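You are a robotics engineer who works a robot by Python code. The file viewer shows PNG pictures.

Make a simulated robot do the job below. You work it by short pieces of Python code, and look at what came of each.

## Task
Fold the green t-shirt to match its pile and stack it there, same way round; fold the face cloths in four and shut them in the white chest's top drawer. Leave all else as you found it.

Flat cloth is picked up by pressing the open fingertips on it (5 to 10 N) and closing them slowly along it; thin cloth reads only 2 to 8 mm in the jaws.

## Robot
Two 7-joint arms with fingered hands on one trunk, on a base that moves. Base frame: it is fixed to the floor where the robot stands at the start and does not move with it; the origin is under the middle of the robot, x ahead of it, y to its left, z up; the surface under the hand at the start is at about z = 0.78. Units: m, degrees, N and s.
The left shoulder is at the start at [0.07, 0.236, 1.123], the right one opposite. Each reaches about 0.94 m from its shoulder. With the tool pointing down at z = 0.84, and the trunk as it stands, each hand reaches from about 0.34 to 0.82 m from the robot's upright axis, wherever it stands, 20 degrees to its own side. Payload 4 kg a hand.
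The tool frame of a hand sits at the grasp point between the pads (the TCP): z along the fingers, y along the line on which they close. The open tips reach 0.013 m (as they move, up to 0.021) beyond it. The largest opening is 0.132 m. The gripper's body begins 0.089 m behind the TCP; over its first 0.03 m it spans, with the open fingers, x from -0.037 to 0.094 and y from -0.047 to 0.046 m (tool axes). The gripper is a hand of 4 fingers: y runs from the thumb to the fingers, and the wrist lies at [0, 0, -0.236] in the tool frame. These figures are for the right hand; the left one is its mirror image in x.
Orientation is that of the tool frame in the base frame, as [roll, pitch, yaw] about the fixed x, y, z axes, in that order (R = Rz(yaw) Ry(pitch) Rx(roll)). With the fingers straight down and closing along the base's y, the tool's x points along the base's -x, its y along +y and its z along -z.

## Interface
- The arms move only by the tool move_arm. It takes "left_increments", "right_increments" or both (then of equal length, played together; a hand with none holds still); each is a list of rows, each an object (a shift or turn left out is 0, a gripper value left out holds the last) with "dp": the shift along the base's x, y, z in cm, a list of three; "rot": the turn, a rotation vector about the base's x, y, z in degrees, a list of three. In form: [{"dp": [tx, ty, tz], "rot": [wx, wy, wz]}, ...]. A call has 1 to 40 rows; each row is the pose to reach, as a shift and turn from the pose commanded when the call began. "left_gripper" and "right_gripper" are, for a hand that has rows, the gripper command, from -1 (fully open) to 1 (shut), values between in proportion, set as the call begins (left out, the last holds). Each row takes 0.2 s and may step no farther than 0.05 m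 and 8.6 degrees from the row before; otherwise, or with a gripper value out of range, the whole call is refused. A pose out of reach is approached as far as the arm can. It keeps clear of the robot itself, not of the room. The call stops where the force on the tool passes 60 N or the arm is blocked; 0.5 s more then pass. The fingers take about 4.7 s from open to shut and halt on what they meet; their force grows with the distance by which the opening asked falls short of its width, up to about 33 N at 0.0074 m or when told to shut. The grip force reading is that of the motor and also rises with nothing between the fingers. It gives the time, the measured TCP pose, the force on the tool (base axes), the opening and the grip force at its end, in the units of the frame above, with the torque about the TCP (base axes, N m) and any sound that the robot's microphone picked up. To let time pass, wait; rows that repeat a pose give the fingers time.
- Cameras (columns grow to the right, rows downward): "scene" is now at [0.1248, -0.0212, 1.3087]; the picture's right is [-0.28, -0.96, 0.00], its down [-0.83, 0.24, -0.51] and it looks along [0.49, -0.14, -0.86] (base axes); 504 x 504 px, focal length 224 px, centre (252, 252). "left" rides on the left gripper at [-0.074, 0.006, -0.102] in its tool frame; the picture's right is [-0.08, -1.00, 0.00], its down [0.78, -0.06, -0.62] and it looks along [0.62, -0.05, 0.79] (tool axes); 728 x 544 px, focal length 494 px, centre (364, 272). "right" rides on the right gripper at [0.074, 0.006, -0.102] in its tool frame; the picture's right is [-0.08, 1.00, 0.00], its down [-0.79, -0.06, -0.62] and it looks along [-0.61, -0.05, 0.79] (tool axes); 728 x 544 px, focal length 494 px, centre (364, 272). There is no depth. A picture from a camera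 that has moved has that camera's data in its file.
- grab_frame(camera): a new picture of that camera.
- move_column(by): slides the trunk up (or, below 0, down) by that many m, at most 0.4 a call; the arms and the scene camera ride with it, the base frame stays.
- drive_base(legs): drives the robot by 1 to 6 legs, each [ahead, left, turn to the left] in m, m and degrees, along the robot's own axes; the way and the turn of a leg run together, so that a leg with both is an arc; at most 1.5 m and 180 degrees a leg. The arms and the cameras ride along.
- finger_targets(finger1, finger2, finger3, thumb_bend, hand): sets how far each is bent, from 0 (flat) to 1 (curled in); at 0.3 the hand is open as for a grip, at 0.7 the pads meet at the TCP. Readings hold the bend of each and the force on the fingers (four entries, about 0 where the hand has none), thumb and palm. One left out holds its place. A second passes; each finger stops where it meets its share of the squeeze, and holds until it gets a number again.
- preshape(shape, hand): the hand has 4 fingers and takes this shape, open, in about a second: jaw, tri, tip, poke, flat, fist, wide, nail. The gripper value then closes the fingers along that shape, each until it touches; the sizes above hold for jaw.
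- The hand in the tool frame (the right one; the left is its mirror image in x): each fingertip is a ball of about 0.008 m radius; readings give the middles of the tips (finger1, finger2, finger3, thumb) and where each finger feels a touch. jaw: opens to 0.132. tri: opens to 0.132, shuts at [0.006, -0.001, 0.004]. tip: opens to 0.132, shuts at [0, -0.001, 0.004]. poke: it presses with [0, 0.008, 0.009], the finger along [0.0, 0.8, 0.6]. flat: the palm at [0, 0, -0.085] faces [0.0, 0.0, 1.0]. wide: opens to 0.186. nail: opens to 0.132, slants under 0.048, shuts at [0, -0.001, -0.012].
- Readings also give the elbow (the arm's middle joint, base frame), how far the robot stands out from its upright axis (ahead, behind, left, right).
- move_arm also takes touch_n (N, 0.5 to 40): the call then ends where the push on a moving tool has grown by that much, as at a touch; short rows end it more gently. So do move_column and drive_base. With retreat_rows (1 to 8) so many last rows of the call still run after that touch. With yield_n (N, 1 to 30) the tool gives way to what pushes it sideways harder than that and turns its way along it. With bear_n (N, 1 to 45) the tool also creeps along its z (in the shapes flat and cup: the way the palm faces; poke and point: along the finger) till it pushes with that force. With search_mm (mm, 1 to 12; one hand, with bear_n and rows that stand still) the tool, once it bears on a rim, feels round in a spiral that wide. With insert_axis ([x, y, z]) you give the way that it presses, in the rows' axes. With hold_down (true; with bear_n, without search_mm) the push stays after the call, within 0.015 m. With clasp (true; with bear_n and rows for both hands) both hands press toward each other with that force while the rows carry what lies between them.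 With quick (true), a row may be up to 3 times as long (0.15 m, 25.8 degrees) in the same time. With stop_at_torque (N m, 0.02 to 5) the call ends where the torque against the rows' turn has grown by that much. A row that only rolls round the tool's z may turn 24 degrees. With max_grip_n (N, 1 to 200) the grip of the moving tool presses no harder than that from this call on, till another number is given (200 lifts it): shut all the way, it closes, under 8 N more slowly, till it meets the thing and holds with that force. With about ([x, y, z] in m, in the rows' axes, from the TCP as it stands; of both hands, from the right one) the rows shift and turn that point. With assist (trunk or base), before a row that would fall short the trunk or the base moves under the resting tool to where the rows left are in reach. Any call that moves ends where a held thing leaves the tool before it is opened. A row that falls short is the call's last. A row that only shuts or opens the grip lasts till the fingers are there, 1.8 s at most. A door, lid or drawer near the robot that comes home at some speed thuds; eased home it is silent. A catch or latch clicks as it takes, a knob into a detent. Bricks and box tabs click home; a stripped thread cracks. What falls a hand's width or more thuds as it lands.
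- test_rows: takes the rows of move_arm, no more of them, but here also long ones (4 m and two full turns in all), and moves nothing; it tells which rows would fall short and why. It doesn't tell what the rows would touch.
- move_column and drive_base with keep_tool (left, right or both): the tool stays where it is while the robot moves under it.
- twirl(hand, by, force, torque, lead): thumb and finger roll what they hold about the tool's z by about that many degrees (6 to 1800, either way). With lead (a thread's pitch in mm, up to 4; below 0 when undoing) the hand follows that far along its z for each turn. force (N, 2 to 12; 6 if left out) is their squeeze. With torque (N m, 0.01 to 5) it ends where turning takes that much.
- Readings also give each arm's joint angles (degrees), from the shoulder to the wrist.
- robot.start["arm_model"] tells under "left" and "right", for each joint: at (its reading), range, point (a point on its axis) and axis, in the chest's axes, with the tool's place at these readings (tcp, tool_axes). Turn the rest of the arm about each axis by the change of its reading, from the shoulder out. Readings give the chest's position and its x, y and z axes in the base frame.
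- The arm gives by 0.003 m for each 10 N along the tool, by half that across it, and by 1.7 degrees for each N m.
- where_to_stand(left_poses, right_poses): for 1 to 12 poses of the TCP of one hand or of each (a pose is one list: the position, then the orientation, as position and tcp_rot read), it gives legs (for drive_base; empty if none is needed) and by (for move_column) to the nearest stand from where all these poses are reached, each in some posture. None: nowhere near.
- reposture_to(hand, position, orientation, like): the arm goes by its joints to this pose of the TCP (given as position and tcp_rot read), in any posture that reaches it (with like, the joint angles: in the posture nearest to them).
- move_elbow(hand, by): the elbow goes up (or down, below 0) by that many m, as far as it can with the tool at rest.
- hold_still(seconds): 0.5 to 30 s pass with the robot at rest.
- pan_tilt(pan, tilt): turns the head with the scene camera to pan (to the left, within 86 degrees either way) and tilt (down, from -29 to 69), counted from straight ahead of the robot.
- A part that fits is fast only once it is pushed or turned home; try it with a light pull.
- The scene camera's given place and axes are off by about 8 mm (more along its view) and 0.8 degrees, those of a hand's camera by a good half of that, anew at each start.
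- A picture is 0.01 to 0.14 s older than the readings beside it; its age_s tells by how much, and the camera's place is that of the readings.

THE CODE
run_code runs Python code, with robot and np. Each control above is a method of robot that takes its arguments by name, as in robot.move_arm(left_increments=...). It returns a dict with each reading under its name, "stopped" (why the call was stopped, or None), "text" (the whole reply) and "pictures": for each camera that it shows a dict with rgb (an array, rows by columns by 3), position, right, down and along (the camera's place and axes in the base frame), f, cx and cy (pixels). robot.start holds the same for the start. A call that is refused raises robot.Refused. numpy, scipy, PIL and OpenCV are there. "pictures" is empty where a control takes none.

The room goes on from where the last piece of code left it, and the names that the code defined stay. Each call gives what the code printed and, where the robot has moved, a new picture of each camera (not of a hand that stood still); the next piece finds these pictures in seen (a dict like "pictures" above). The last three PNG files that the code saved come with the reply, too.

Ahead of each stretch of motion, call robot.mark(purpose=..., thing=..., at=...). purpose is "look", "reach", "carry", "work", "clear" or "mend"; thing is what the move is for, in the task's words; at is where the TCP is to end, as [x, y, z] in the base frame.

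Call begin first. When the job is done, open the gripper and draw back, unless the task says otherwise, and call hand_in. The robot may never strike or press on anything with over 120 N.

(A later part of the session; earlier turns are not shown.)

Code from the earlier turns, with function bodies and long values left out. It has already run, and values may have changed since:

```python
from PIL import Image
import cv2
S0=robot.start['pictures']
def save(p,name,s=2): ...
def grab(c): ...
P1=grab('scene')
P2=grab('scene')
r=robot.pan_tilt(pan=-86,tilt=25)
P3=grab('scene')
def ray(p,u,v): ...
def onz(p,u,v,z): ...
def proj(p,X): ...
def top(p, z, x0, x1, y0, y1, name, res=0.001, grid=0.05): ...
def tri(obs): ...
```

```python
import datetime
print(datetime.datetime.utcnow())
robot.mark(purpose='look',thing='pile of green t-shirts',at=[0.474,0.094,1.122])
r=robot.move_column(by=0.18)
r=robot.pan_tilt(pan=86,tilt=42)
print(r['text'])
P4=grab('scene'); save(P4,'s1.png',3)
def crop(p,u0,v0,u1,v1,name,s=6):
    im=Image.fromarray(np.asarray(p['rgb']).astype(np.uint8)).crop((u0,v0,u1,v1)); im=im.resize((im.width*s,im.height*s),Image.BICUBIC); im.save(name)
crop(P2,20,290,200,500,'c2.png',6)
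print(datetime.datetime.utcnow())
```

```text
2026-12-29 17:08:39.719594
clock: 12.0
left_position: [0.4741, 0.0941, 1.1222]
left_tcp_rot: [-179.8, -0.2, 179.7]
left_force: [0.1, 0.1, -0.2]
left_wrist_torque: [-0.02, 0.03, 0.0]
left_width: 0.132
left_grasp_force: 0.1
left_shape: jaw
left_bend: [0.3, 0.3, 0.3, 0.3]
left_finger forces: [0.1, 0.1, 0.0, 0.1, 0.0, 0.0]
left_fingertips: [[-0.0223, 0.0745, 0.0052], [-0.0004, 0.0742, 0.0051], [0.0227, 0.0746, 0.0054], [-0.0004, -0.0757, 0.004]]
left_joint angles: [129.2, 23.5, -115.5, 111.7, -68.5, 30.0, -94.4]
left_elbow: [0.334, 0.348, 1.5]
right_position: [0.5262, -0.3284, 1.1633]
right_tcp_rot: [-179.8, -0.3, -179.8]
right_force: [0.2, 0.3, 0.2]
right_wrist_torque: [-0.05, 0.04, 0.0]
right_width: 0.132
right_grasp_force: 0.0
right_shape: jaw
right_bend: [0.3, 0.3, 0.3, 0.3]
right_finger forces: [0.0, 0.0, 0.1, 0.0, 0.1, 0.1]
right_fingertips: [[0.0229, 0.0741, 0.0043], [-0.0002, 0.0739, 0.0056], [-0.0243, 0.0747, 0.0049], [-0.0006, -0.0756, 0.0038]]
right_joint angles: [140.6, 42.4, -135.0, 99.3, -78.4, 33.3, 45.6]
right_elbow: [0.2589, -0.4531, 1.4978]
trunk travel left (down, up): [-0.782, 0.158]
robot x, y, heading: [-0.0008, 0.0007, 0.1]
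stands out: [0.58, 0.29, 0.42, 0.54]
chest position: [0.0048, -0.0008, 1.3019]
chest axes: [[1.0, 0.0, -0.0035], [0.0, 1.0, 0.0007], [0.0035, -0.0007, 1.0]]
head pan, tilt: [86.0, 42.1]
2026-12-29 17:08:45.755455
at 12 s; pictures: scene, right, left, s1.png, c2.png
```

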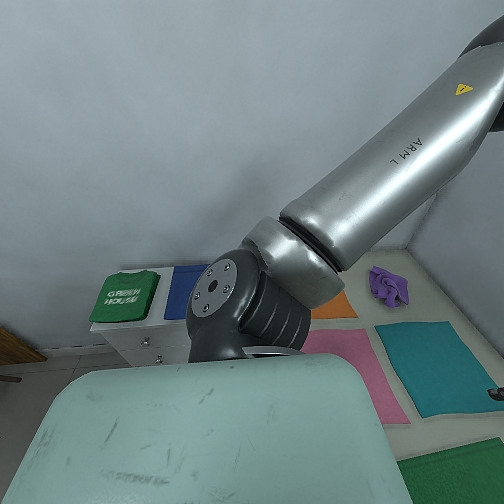

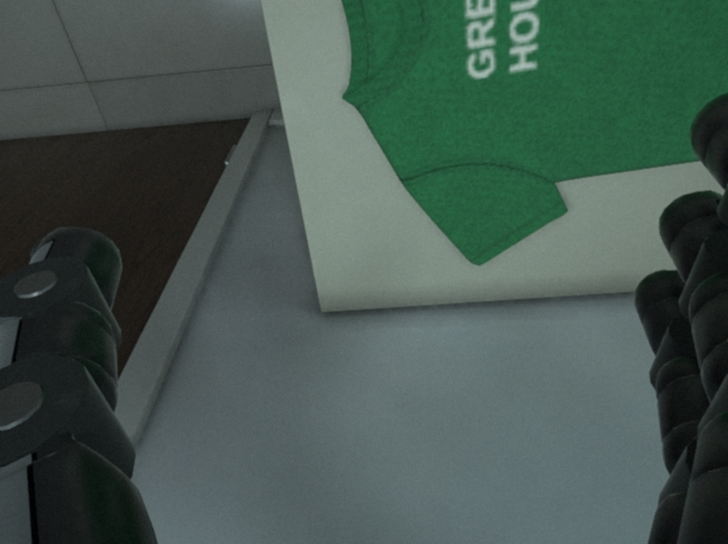

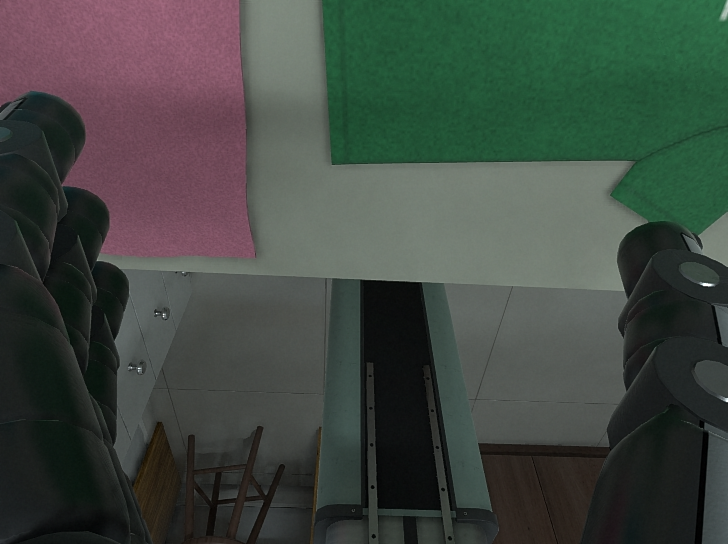

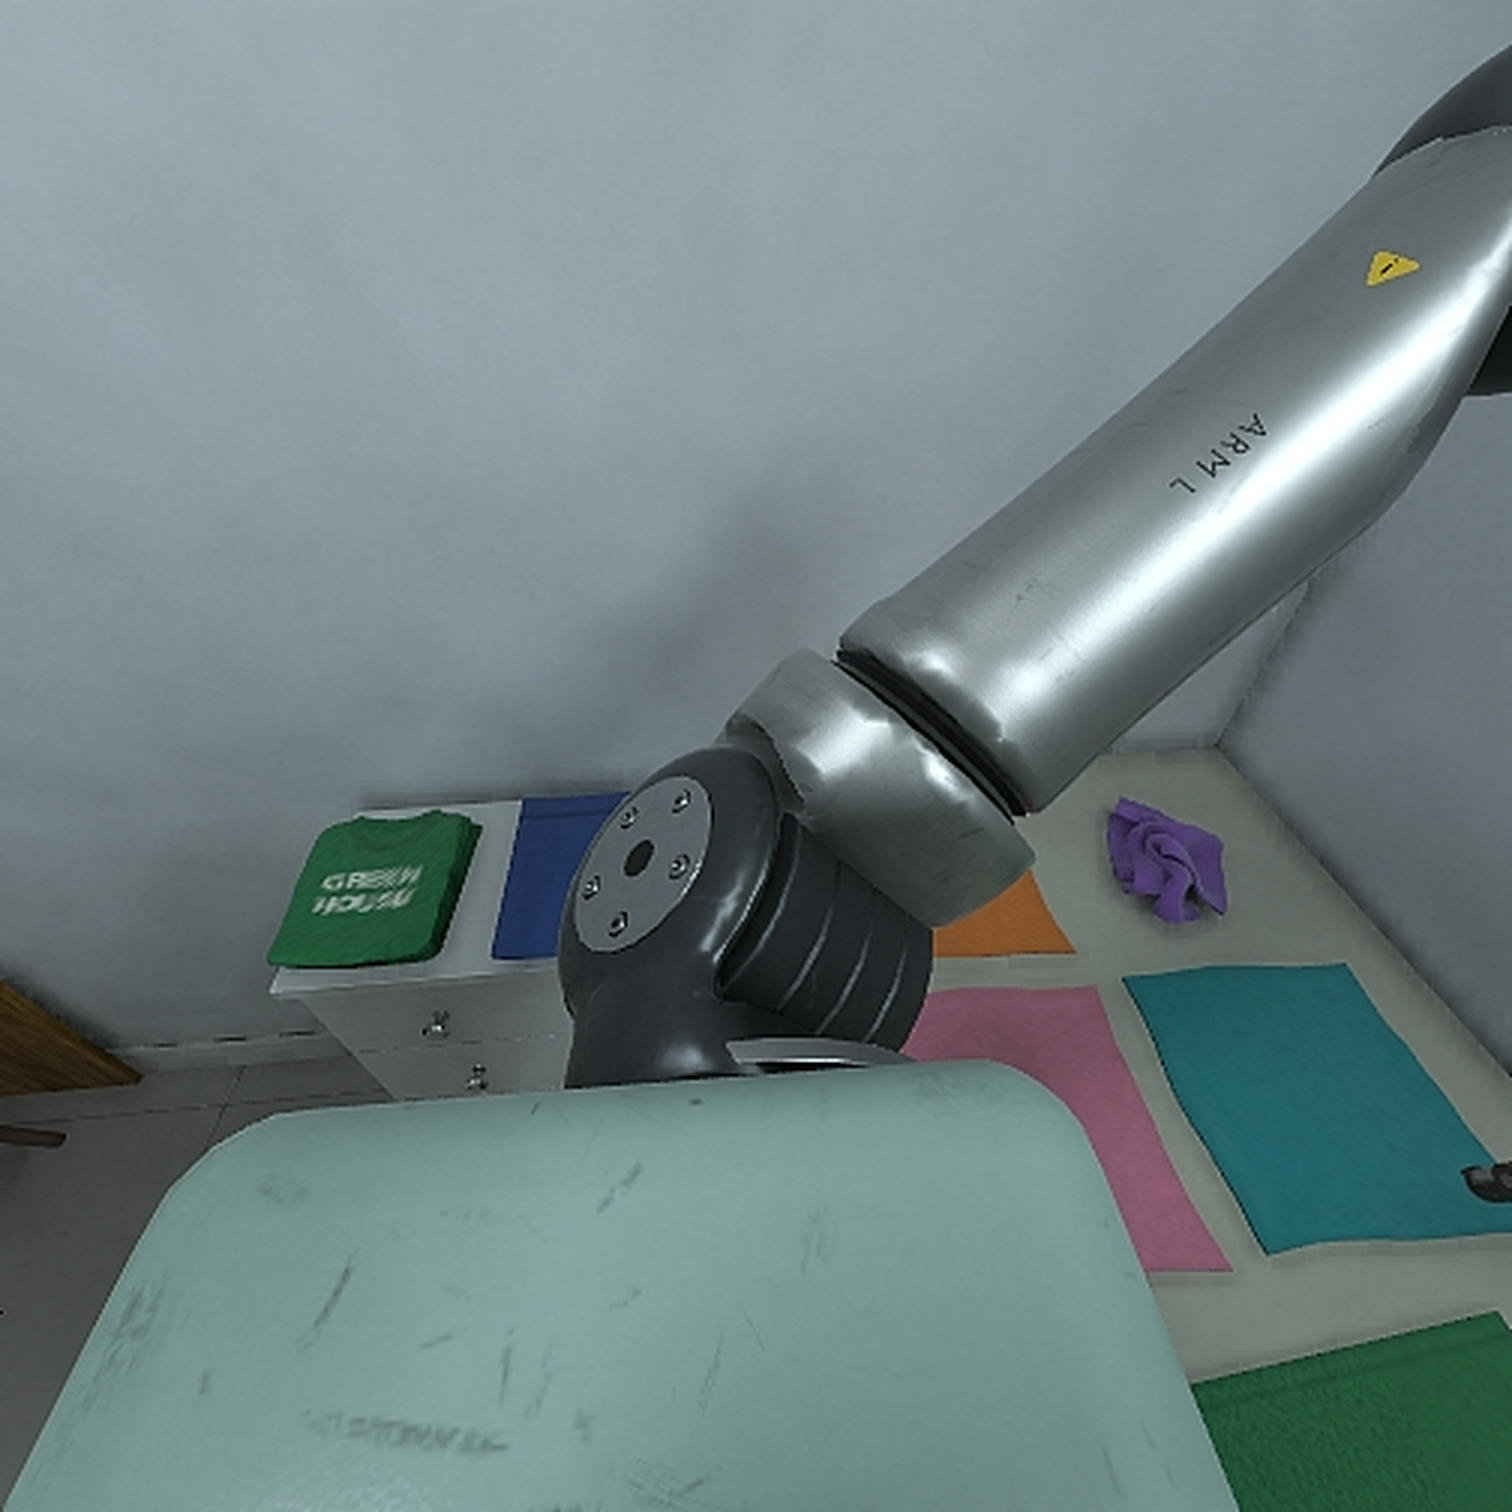

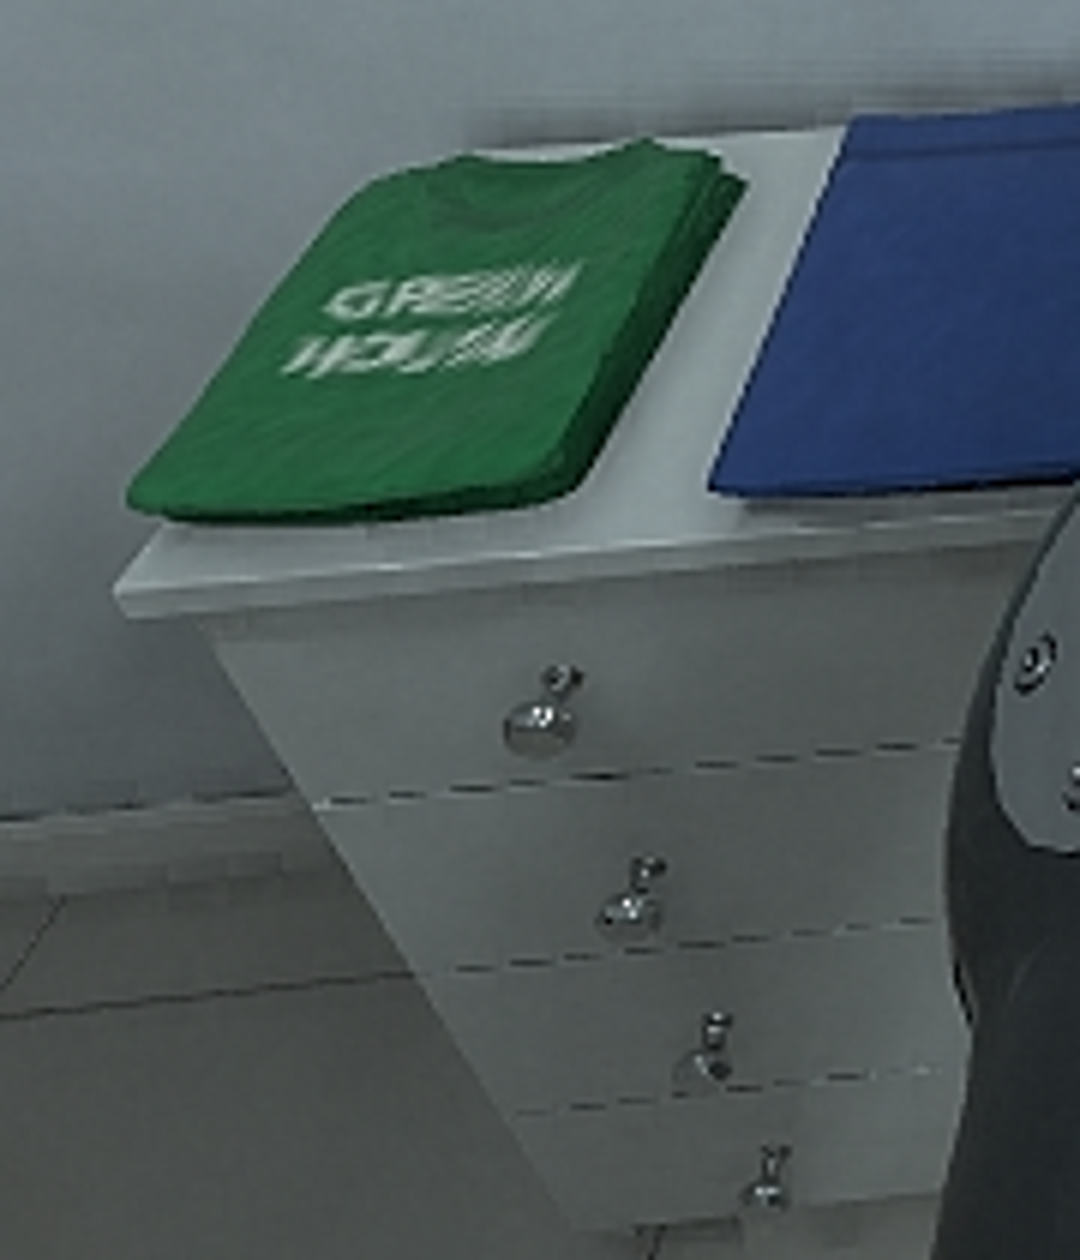

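```python
def sweep(pa,pb,x0,x1,y0,y1,zs):
    out=[]
    for z in zs:
        a=top(pa,z,x0,x1,y0,y1,None,res=0.002).astype(float)[...,0];b=top(pb,z,x0,x1,y0,y1,None,res=0.002).astype(float)[...,0]
        a=cv2.GaussianBlur(a,(0,0),2);b=cv2.GaussianBlur(b,(0,0),2)
        out.append((round(z,3),round(np.corrcoef(a.ravel(),b.ravel())[0,1],3)))
    return out
print(sweep(P2,P4,-0.48,-0.32,0.59,0.74,np.arange(0.76,0.88,0.01)))
print('chest corner',tri([(P2,20+115/6,290+590/6),(P4,271/3,988/3)]))
print('knob',tri([(P2,20+540/6,290+728/6),(P4,436/3,1027/3)]))
print('teal corner',tri([(P2,821/2,763/2),(P4,1123/3,978/3)]))
a=top(P2,0.82,-0.6,-0.15,0.45,0.9,'t0.png',res=0.0005)
b=top(P4,0.82,-0.6,-0.15,0.45,0.9,'t1.png',res=0.0005)
crop(P4,350,250,425,325,'c2.png',12)
```

```text
[(np.float64(0.76), np.float64(0.598)), (np.float64(0.77), np.float64(0.654)), (np.float64(0.78), np.float64(0.73)), (np.float64(0.79), np.float64(0.825)), (np.float64(0.8), np.float64(0.916)), (np.float64(0.81), np.float64(0.978)), (np.float64(0.82), np.float64(0.989)), (np.float64(0.83), np.float64(0.937)), (np.float64(0.84), np.float64(0.756)), (np.float64(0.85), np.float64(0.681)), (np.float64(0.86), np.float64(0.598)), (np.float64(0.87), np.float64(0.606))]
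chest corner [-0.49975456  0.54584259  0.76060481]
knob [-0.34788466  0.55141309  0.62620847]
teal corner [0.52527532 0.47613994 0.77826548]
at 12 s; pictures: t0.png, t1.png, c2.png
```

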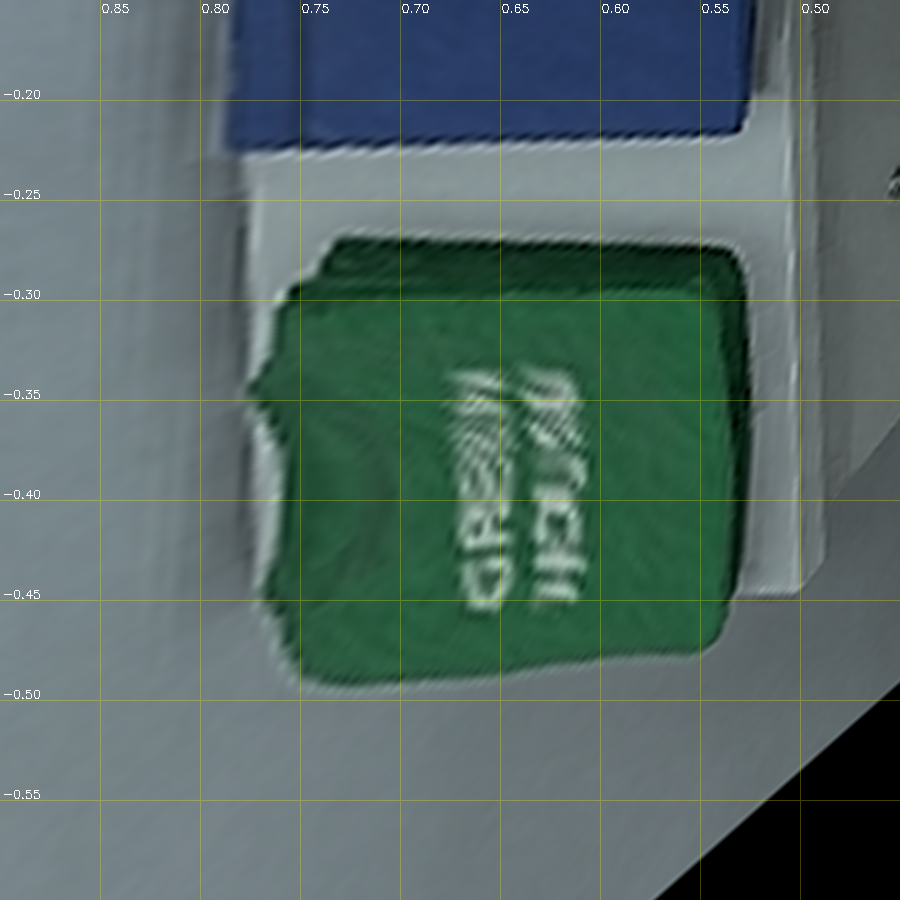

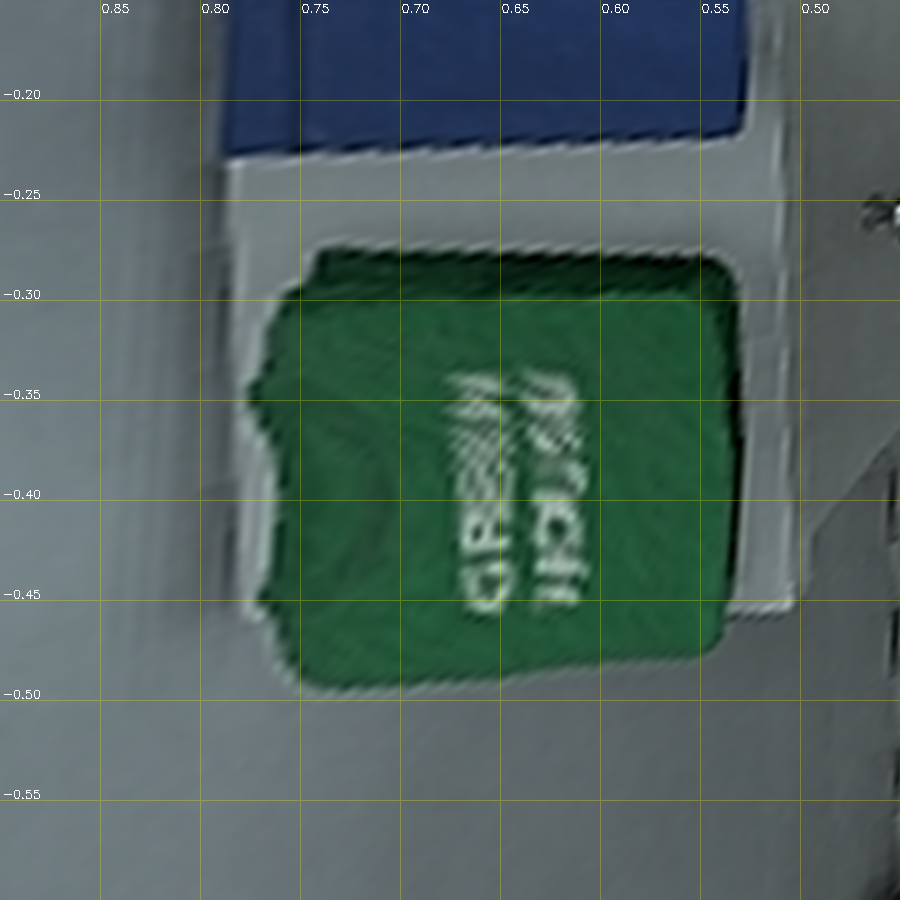

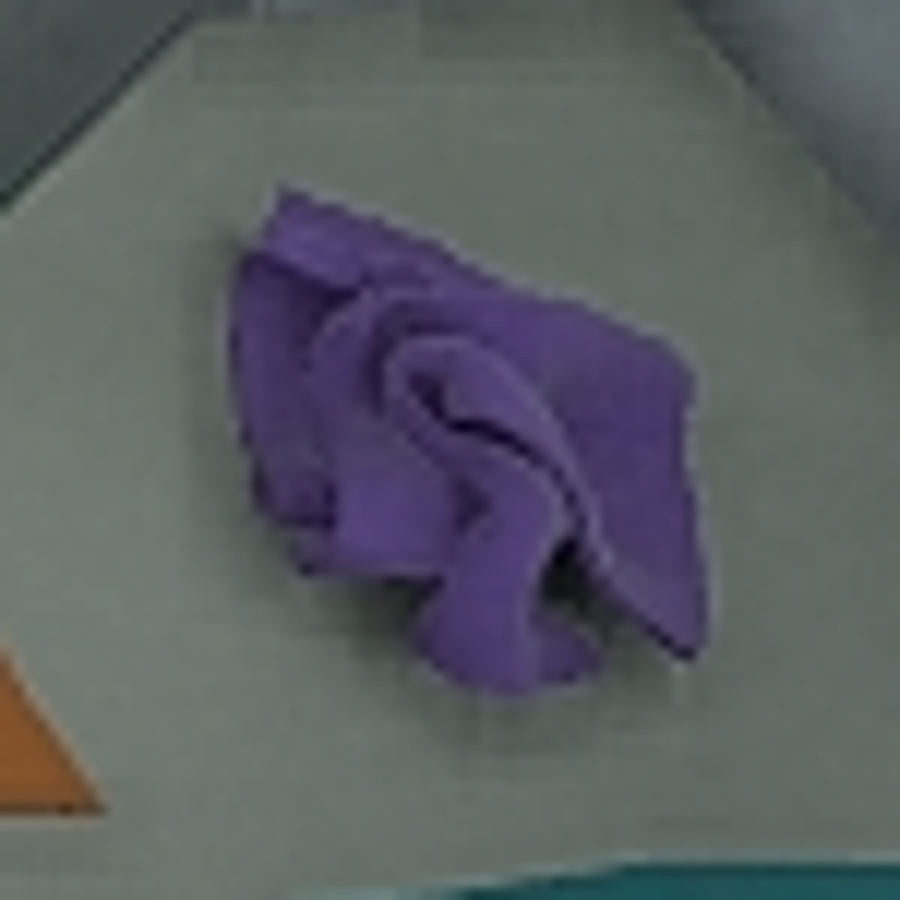

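```python
from scipy.spatial.transform import Rotation as Rot, Slerp
from scipy.interpolate import PchipInterpolator, CubicSpline
ST={'r':r}
def upd(r):
    if 'left_position' in r: ST['r']=r
    return r
def pose(h):
    r=ST['r']; return np.array(r[h+'_position'],float),Rot.from_euler('xyz',r[h+'_tcp_rot'],degrees=True)
def ori(yaw,tilt=0,tdir=0):
    # tool y (thumb->fingers) points along heading yaw; fingers tilted by 'tilt' deg from straight down toward heading tdir
    a=np.radians(yaw); y=np.array([np.cos(a),np.sin(a),0]); z=np.array([0,0,-1.]); x=np.cross(y,z)
    R=Rot.from_matrix(np.stack([x,y,z],1))
    t=np.radians(tdir); ax=np.cross(z,[np.cos(t),np.sin(t),0])
    return Rot.from_rotvec(ax*np.radians(tilt))*R
def G(w): return float(np.clip(1-w/0.066,-1,1))
def incs(h,rows):
    p0,R0=pose(h); out=[]; prev=np.zeros(3)
    for p,R in rows:
        rv=(R*R0.inv()).as_rotvec(); n=np.linalg.norm(rv)
        if n>1e-6:
            alt=rv*(n-2*np.pi)/n
            if np.linalg.norm(alt-prev)<np.linalg.norm(rv-prev): rv=alt
        prev=rv
        out.append({'dp':[float(x) for x in (np.array(p)-p0)*100],'rot':[float(x) for x in np.degrees(rv)]})
    return out
def dense(h,wps,start=None,ts=None):
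    p0,R0=start if start is not None else pose(h)
    P=np.array([p0]+[np.array(w[0],float) for w in wps]); Rs=Rot.concatenate([R0]+[w[1] for w in wps])
    t=np.arange(len(P)) if ts is None else ts
    return PchipInterpolator(t,P),Slerp(t,Rs),t[-1]
def plan(L=None,R=None,step=0.035,ang=7.5,n=None,ease=True):
    # waypoints for one or both hands (same count) -> synchronous rows
    hs={h:w for h,w in (('left',L),('right',R)) if w}
    K=len(next(iter(hs.values())))
    seg=np.zeros(K)
    for h,w in hs.items():
        pp,RR=pose(h)
        for i,(p,Q) in enumerate(w):
            seg[i]=max(seg[i],np.linalg.norm(np.array(p)-pp)/step,np.degrees((Q*RR.inv()).magnitude())/ang,1e-3); pp,RR=np.array(p),Q
    ts=np.concatenate([[0],np.cumsum(seg)])
    ds={h:dense(h,w,ts=ts) for h,w in hs.items()}
    tt=np.linspace(0,ts[-1],600); cost=np.zeros(599)
    for h,(fp,fr,_) in ds.items():
        pp=fp(tt); rr=fr(tt)
        cost=np.maximum(cost,np.maximum(np.linalg.norm(np.diff(pp,axis=0),axis=1)/step,np.degrees((rr[1:]*rr[:-1].inv()).magnitude())/ang))
    c=np.concatenate([[0],np.cumsum(cost+1e-9)])
    N=n or max(1,int(np.ceil(c[-1]+(1.5 if ease and c[-1]>2 else 0))))
    w=np.ones(N)
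    if ease and N>=4: w[0]=0.55; w[-1]=0.35; w[-2]=0.75
    s=np.cumsum(w)/w.sum()*c[-1]
    tq=np.clip(np.interp(s,c,tt),0,ts[-1])
    return {h:[(fp(t),fr(t)) for t in tq] for h,(fp,fr,_) in ds.items()}
def brief(r,hs=('left','right')):
    print('t',r.get('clock'),'stopped:',r.get('stopped'),'base',r.get('robot x, y, heading'))
    for h in hs:
        print(' ',h,r[h+'_position'],r[h+'_tcp_rot'],'F',r[h+'_force'],'w',r[h+'_width'],'g',r[h+'_grasp_force'],'ff',r[h+'_finger forces'],'q',r[h+'_joint angles'])
    known=('clock','left_','right_','trunk travel','robot x','stands out','chest ','head pan')
    for l in r['text'].split('\n'):
        if l.strip() and not l.startswith(known): print('  >>',l)
def run(rows,lg=None,rg=None,quiet=False,**kw):
    a={h+'_increments':incs(h,v) for h,v in rows.items()}
    if lg is not None: a['left_gripper']=lg
    if rg is not None: a['right_gripper']=rg
    r=upd(robot.move_arm(**a,**kw))
    if not quiet: brief(r,tuple(rows))
    return r
def test(rows):
    r=robot.test_rows(**{h+'_increments':incs(h,v) for h,v in rows.items()}); print(r['text']); return r
def hold(hs,n=1): return {h:[pose(h)]*n for h in hs}
ZT=0.781
for p,n in ((S0['right'],'t0.png'),(seen['right'],'t1.png')):
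    pass
top(seen['right'],0.783,0.45,0.95,-0.45,0.0,'t0.png',res=0.0005)
top(seen['left'],0.783,0.15,0.65,-0.3,0.35,'t1.png',res=0.0005)
H=np.array([0.5105,0.1345]); a=np.array([0.101,-0.995]); b=np.array([0.995,0.101])
gL=H+0.025*a+0.095*b; gR=H+0.452*a+0.095*b
for yl,yr in ((5.8,5.8),(185.8,185.8)):
    print('yaw',yl)
    test({'left':[((*gL,0.83),ori(yl)),((*gL,0.795),ori(yl)),((0.76,0.11,1.18),ori(yl-5.8,35,0)),((0.35,0.11,0.81),ori(yl-5.8,25,0))],
          'right':[((*gR,0.83),ori(yr)),((*gR,0.795),ori(yr)),((0.76,-0.317,1.18),ori(yr-5.8,35,0)),((0.35,-0.317,0.81),ori(yr-5.8,25,0))]})
```

```text
yaw 5.8
left hand would fall short: row 1, 2, 3, 4 (row 1: joint 3, 7 at its end (1 is at the shoulder); short by 0.048 m and 12.0 degrees; another posture of the arm reaches the last pose; with assist the robot looks for a place from which the rows are in reach)
left fingertips at the last pose, as now bent (base frame): [[0.418, 0.088, 0.837], [0.418, 0.111, 0.837], [0.418, 0.134, 0.837], [0.281, 0.111, 0.775]]
right fingertips at the last pose, as now bent (base frame): [[0.418, -0.293, 0.838], [0.418, -0.316, 0.838], [0.418, -0.339, 0.838], [0.282, -0.316, 0.776]]
yaw 185.8
every row is in reach
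left fingertips at the last pose, as now bent (base frame): [[0.284, 0.134, 0.775], [0.284, 0.111, 0.775], [0.284, 0.088, 0.775], [0.419, 0.111, 0.839]]
right fingertips at the last pose, as now bent (base frame): [[0.284, -0.339, 0.775], [0.284, -0.316, 0.775], [0.284, -0.293, 0.775], [0.418, -0.316, 0.839]]
at 12 s; pictures: scene, t0.png, t1.png
```

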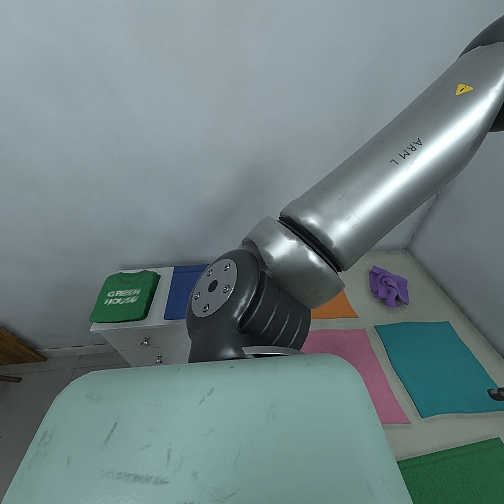

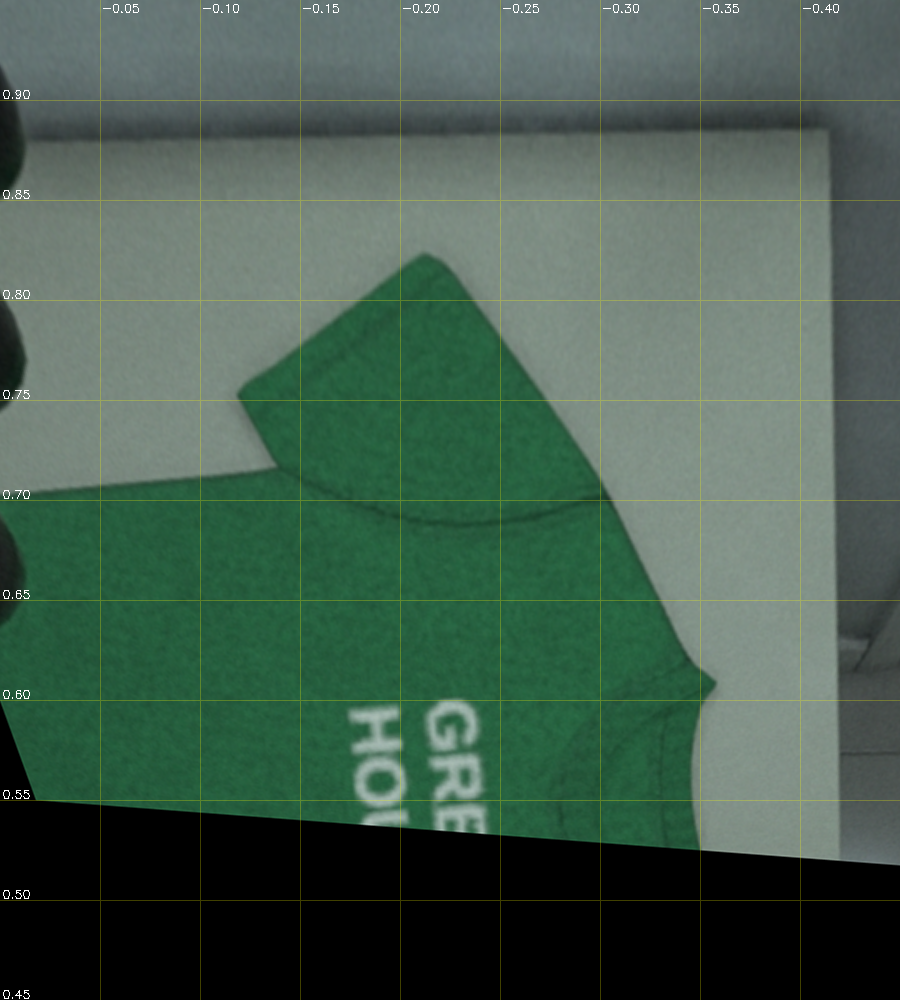

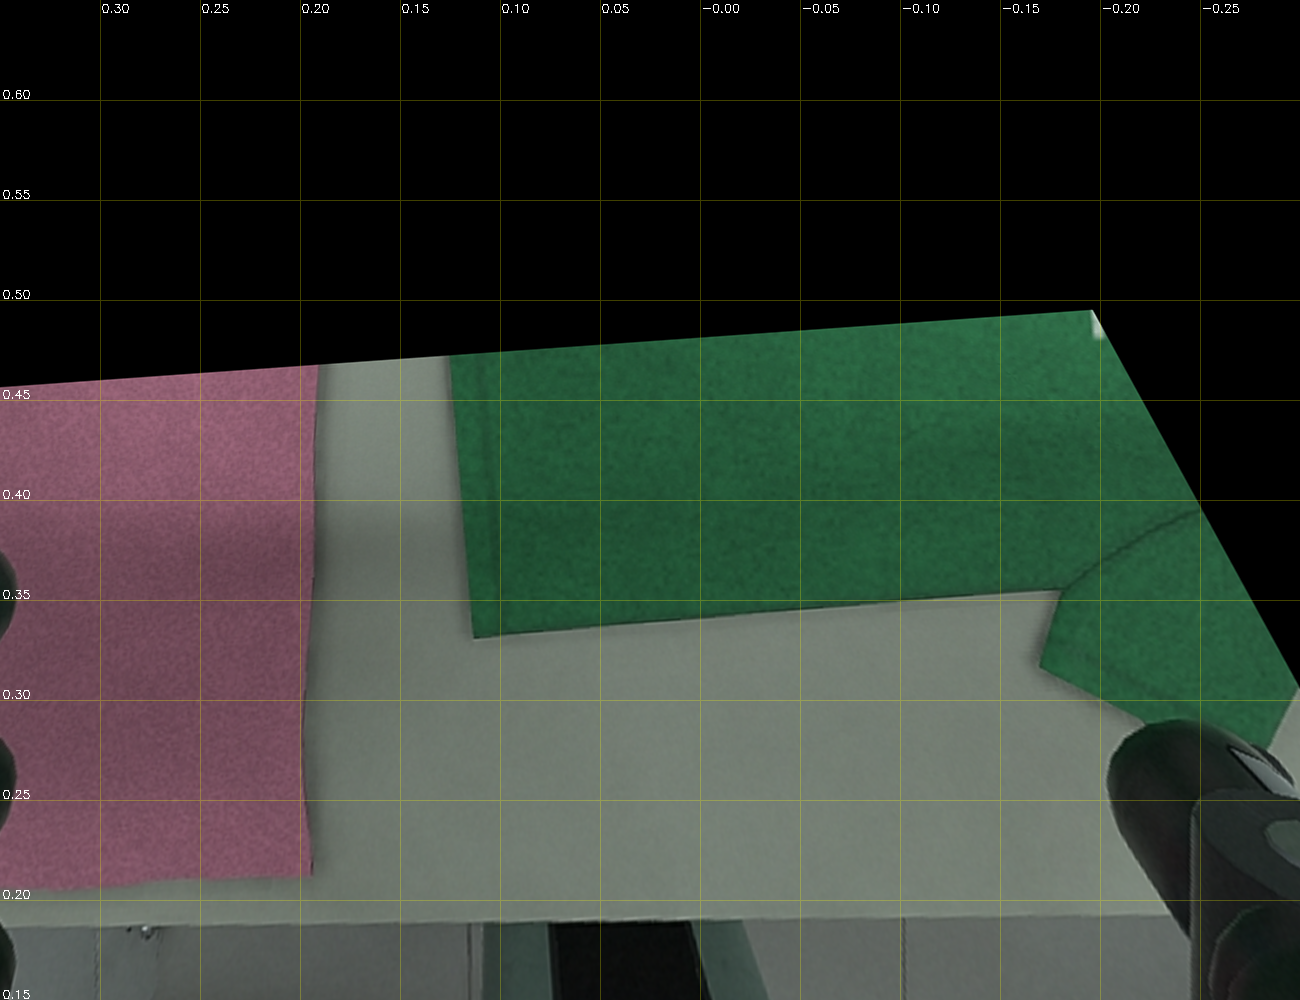

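```python
gL=np.array([0.607,0.115]); gR=np.array([0.646,-0.309])
robot.mark(purpose='reach',thing='green t-shirt',at=[0.607,0.115,0.80])
upd(robot.pan_tilt(pan=-8,tilt=52))
rows=plan(L=[((0.59,0.112,0.93),ori(172)),((*gL,0.825),ori(185.5))],R=[((0.63,-0.312,0.94),ori(172)),((*gR,0.825),ori(185.5))],step=0.04)
print(len(rows['left']))
r=run(rows,lg=G(0.04),rg=G(0.04))
print(r['left_fingertips'],r['right_fingertips'],r['chest position'])
```

```text
16
t 18.4 stopped: None base [-0.0008, 0.0007, 0.1]
  left [0.6063, 0.1159, 0.8256] [179.9, 0.2, -84.4] F [0.0, 0.2, -0.2] w 0.0396 g 0.1 ff [0.0, 0.0, 0.0, 0.0, 0.1, 0.1] q [87.9, 12.5, -120.9, 66.9, -60.0, 9.6, -26.7]
  right [0.6453, -0.3082, 0.826] [179.9, 0.2, -84.8] F [0.3, -0.1, 0.0] w 0.0406 g 0.0 ff [0.0, 0.1, 0.1, 0.0, 0.0, 0.0] q [88.2, 26.5, -125.8, 57.0, -57.1, 17.6, -59.0]
  >> left joints allow a turn about the tool's z of: [160.0, -220.0]
  >> right joints allow a turn about the tool's z of: [260.0, -120.0]
[[-0.0231, 0.0285, 0.0051], [0.0003, 0.0284, 0.0046], [0.0241, 0.028, 0.0048], [-0.0001, -0.0292, 0.0026]] [[0.0234, 0.0271, 0.0054], [0.0005, 0.0289, 0.0046], [-0.0226, 0.0277, 0.0049], [-0.0005, -0.0291, 0.0031]] [0.0061, -0.0008, 1.3034]
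at 18 s; pictures: scene, right, left
```

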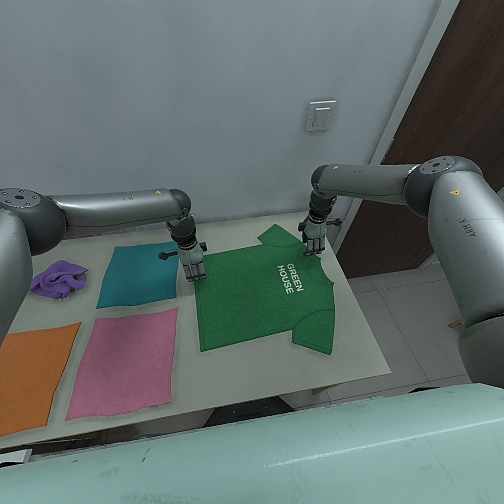

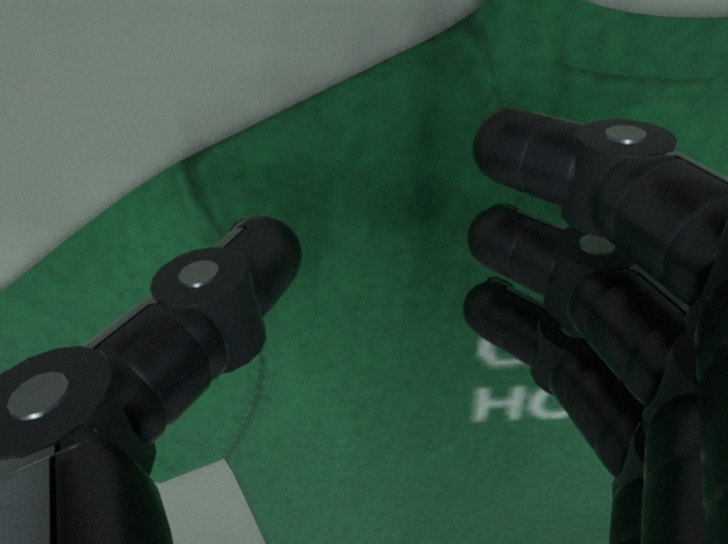

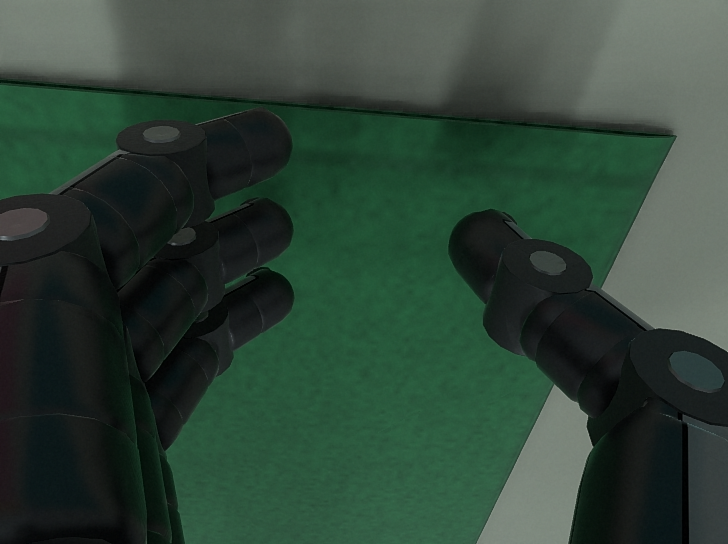

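```python
print(onz(seen['left'],675,136,0.783),onz(seen['left'],300,106,0.783),onz(seen['right'],183,160,0.783),onz(seen['right'],350,85,0.783))
rows={'left':[((*gL,z),ori(185.5)) for z in (0.808,0.800)],'right':[((*gR,z),ori(185.5)) for z in (0.808,0.800)]}
r=run(rows)
r=run(hold(('left','right'),5),bear_n=7)
```

```text
[0.69725059 0.14578223 0.783     ] [0.58374462 0.13501727 0.783     ] [ 0.70057529 -0.31394825  0.783     ] [ 0.64801256 -0.3376642   0.783     ]
t 19.4 stopped: None base [-0.0008, 0.0007, 0.1]
  left [0.6064, 0.1146, 0.8008] [-179.7, 0.1, -84.4] F [0.5, -0.6, 0.5] w 0.0396 g 0.1 ff [0.0, 0.1, 0.1, 0.1, 0.0, 0.0] q [85.1, 11.2, -121.7, 63.8, -58.0, 8.9, -27.7]
  right [0.6452, -0.3094, 0.8002] [-179.9, -0.2, -84.2] F [-0.2, 0.1, 0.1] w 0.0406 g 0.0 ff [0.0, 0.0, 0.1, 0.1, 0.1, 0.0] q [85.1, 24.8, -126.5, 53.4, -54.9, 17.5, -60.0]
  >> left joints allow a turn about the tool's z of: [160.0, -220.0]
  >> right joints allow a turn about the tool's z of: [270.0, -120.0]
t 20.9 stopped: None base [-0.0008, 0.0007, 0.1]
  left [0.6063, 0.1144, 0.799] [-179.9, 0.0, -84.4] F [0.4, -0.4, 6.2] w 0.0406 g 0.1 ff [0.0, 0.0, 0.1, 0.0, 0.0, 0.1] q [84.8, 10.8, -121.8, 62.8, -58.0, 9.4, -28.2]
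  right [0.6453, -0.3089, 0.7939] [179.9, -0.2, -84.3] F [-0.8, 0.6, 8.4] w 0.0403 g 0.0 ff [0.0, 0.0, 0.0, 0.1, 0.0, 0.0] q [84.0, 23.7, -126.8, 51.0, -54.6, 18.6, -60.5]
  >> left joints allow a turn about the tool's z of: [160.0, -230.0]
  >> right joints allow a turn about the tool's z of: [270.0, -120.0]
at 21 s; pictures: scene, right, left
```

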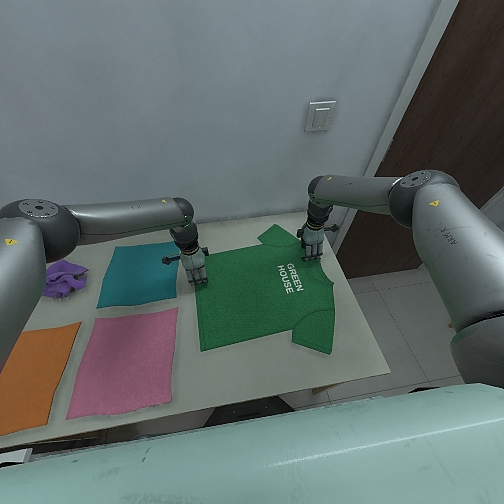

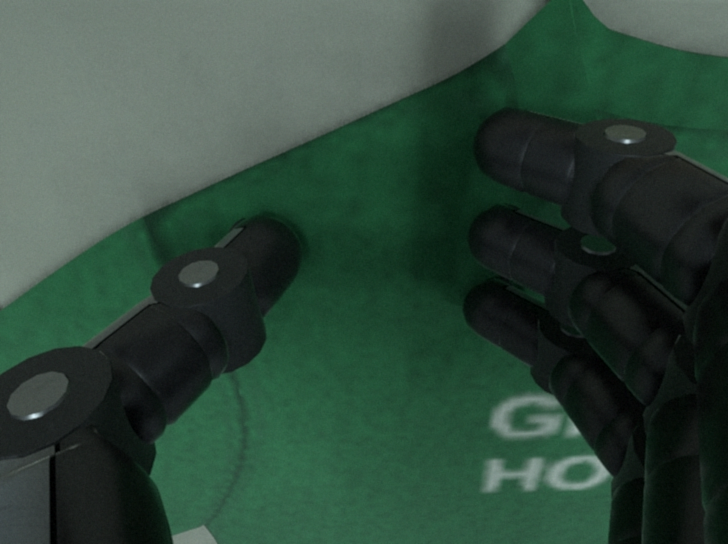

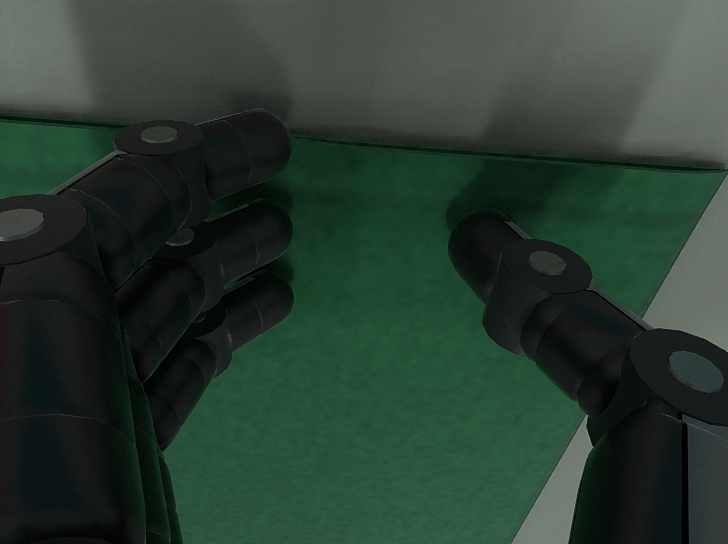

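```python
r=run(hold(('left','right'),2),lg=1,rg=1,bear_n=7)
print(r['left_fingertips'],r['right_fingertips'])
```

```text
t 24.5 stopped: None base [-0.0007, 0.0007, 0.1]
  left [0.6074, 0.1134, 0.7992] [-179.8, -0.1, -84.6] F [2.0, -1.2, 5.0] w 0.0 g 32.7 ff [0.0, 0.1, 0.1, 0.0, 0.1, 0.0] q [84.8, 10.9, -121.7, 63.0, -57.9, 9.3, -28.3]
  right [0.6465, -0.3084, 0.7949] [-179.9, -0.1, -84.1] F [0.6, 0.1, 6.9] w 0.0 g 33.1 ff [0.0, 0.1, 0.0, 0.0, 0.0, 0.1] q [84.3, 24.0, -126.6, 51.7, -54.5, 18.2, -60.4]
  >> left joints allow a turn about the tool's z of: [160.0, -230.0]
  >> right joints allow a turn about the tool's z of: [270.0, -120.0]
[[-0.0238, -0.0142, -0.0035], [0.0003, 0.0155, 0.0048], [0.022, -0.0043, 0.0008], [-0.0009, -0.0025, 0.0012]] [[0.0227, -0.012, -0.0021], [-0.0005, 0.0113, 0.007], [-0.0231, 0.0001, 0.0038], [0.0002, -0.0079, 0.0027]]
at 25 s; pictures: scene, right, left
```

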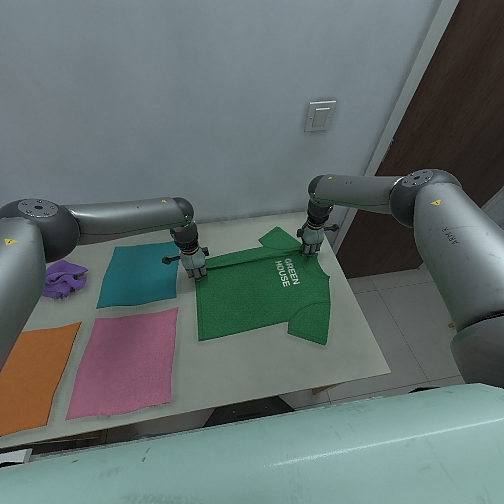

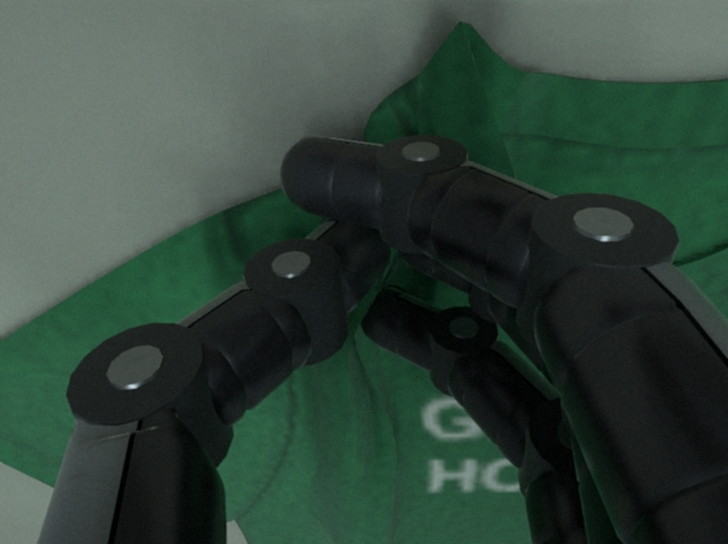

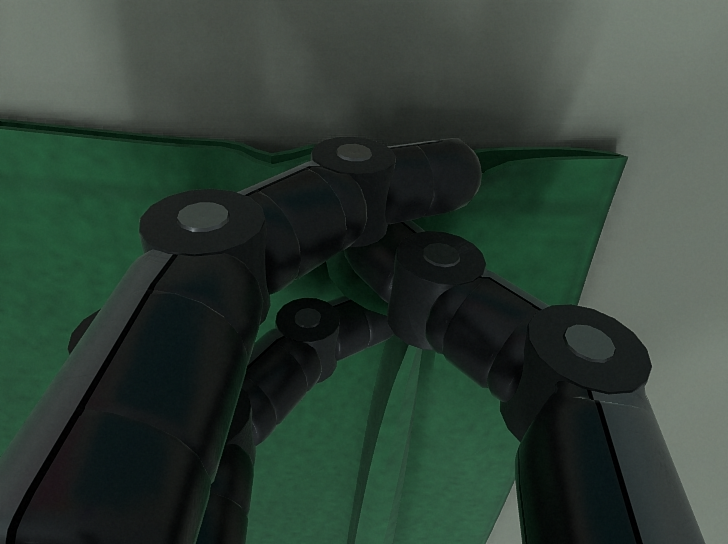

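```python
robot.mark(purpose='work',thing='green t-shirt',at=[0.35,0.11,0.81])
rows=plan(L=[((0.610,0.114,0.85),ori(185)),((0.62,0.114,0.92),ori(184,8,0))],R=[((0.646,-0.310,0.85),ori(185)),((0.648,-0.311,0.92),ori(184,8,0))],step=0.025)
r=run(rows)
crop(grab('scene'),150,170,380,380,'c.png',5)
```

```text
t 26.4 stopped: None base [-0.0008, 0.0007, 0.1]
  left [0.6193, 0.1149, 0.9171] [-172.3, -0.5, -86.3] F [0.2, -2.3, -0.5] w 0.0 g 32.7 ff [0.1, 0.0, 0.1, 0.1, 0.0, 0.0] q [97.1, 19.1, -116.0, 81.8, -63.8, 2.9, -22.7]
  right [0.6467, -0.3117, 0.9172] [-172.2, -0.5, -85.9] F [-0.4, 2.5, 0.0] w 0.0 g 32.8 ff [0.1, 0.0, 0.0, 0.1, 0.0, 0.0] q [98.8, 37.9, -120.7, 77.1, -60.5, 7.0, -53.2]
  >> left joints allow a turn about the tool's z of: [160.0, -200.0]
  >> right joints allow a turn about the tool's z of: [240.0, -130.0]
at 26 s; pictures: scene, right, left, c.png
```

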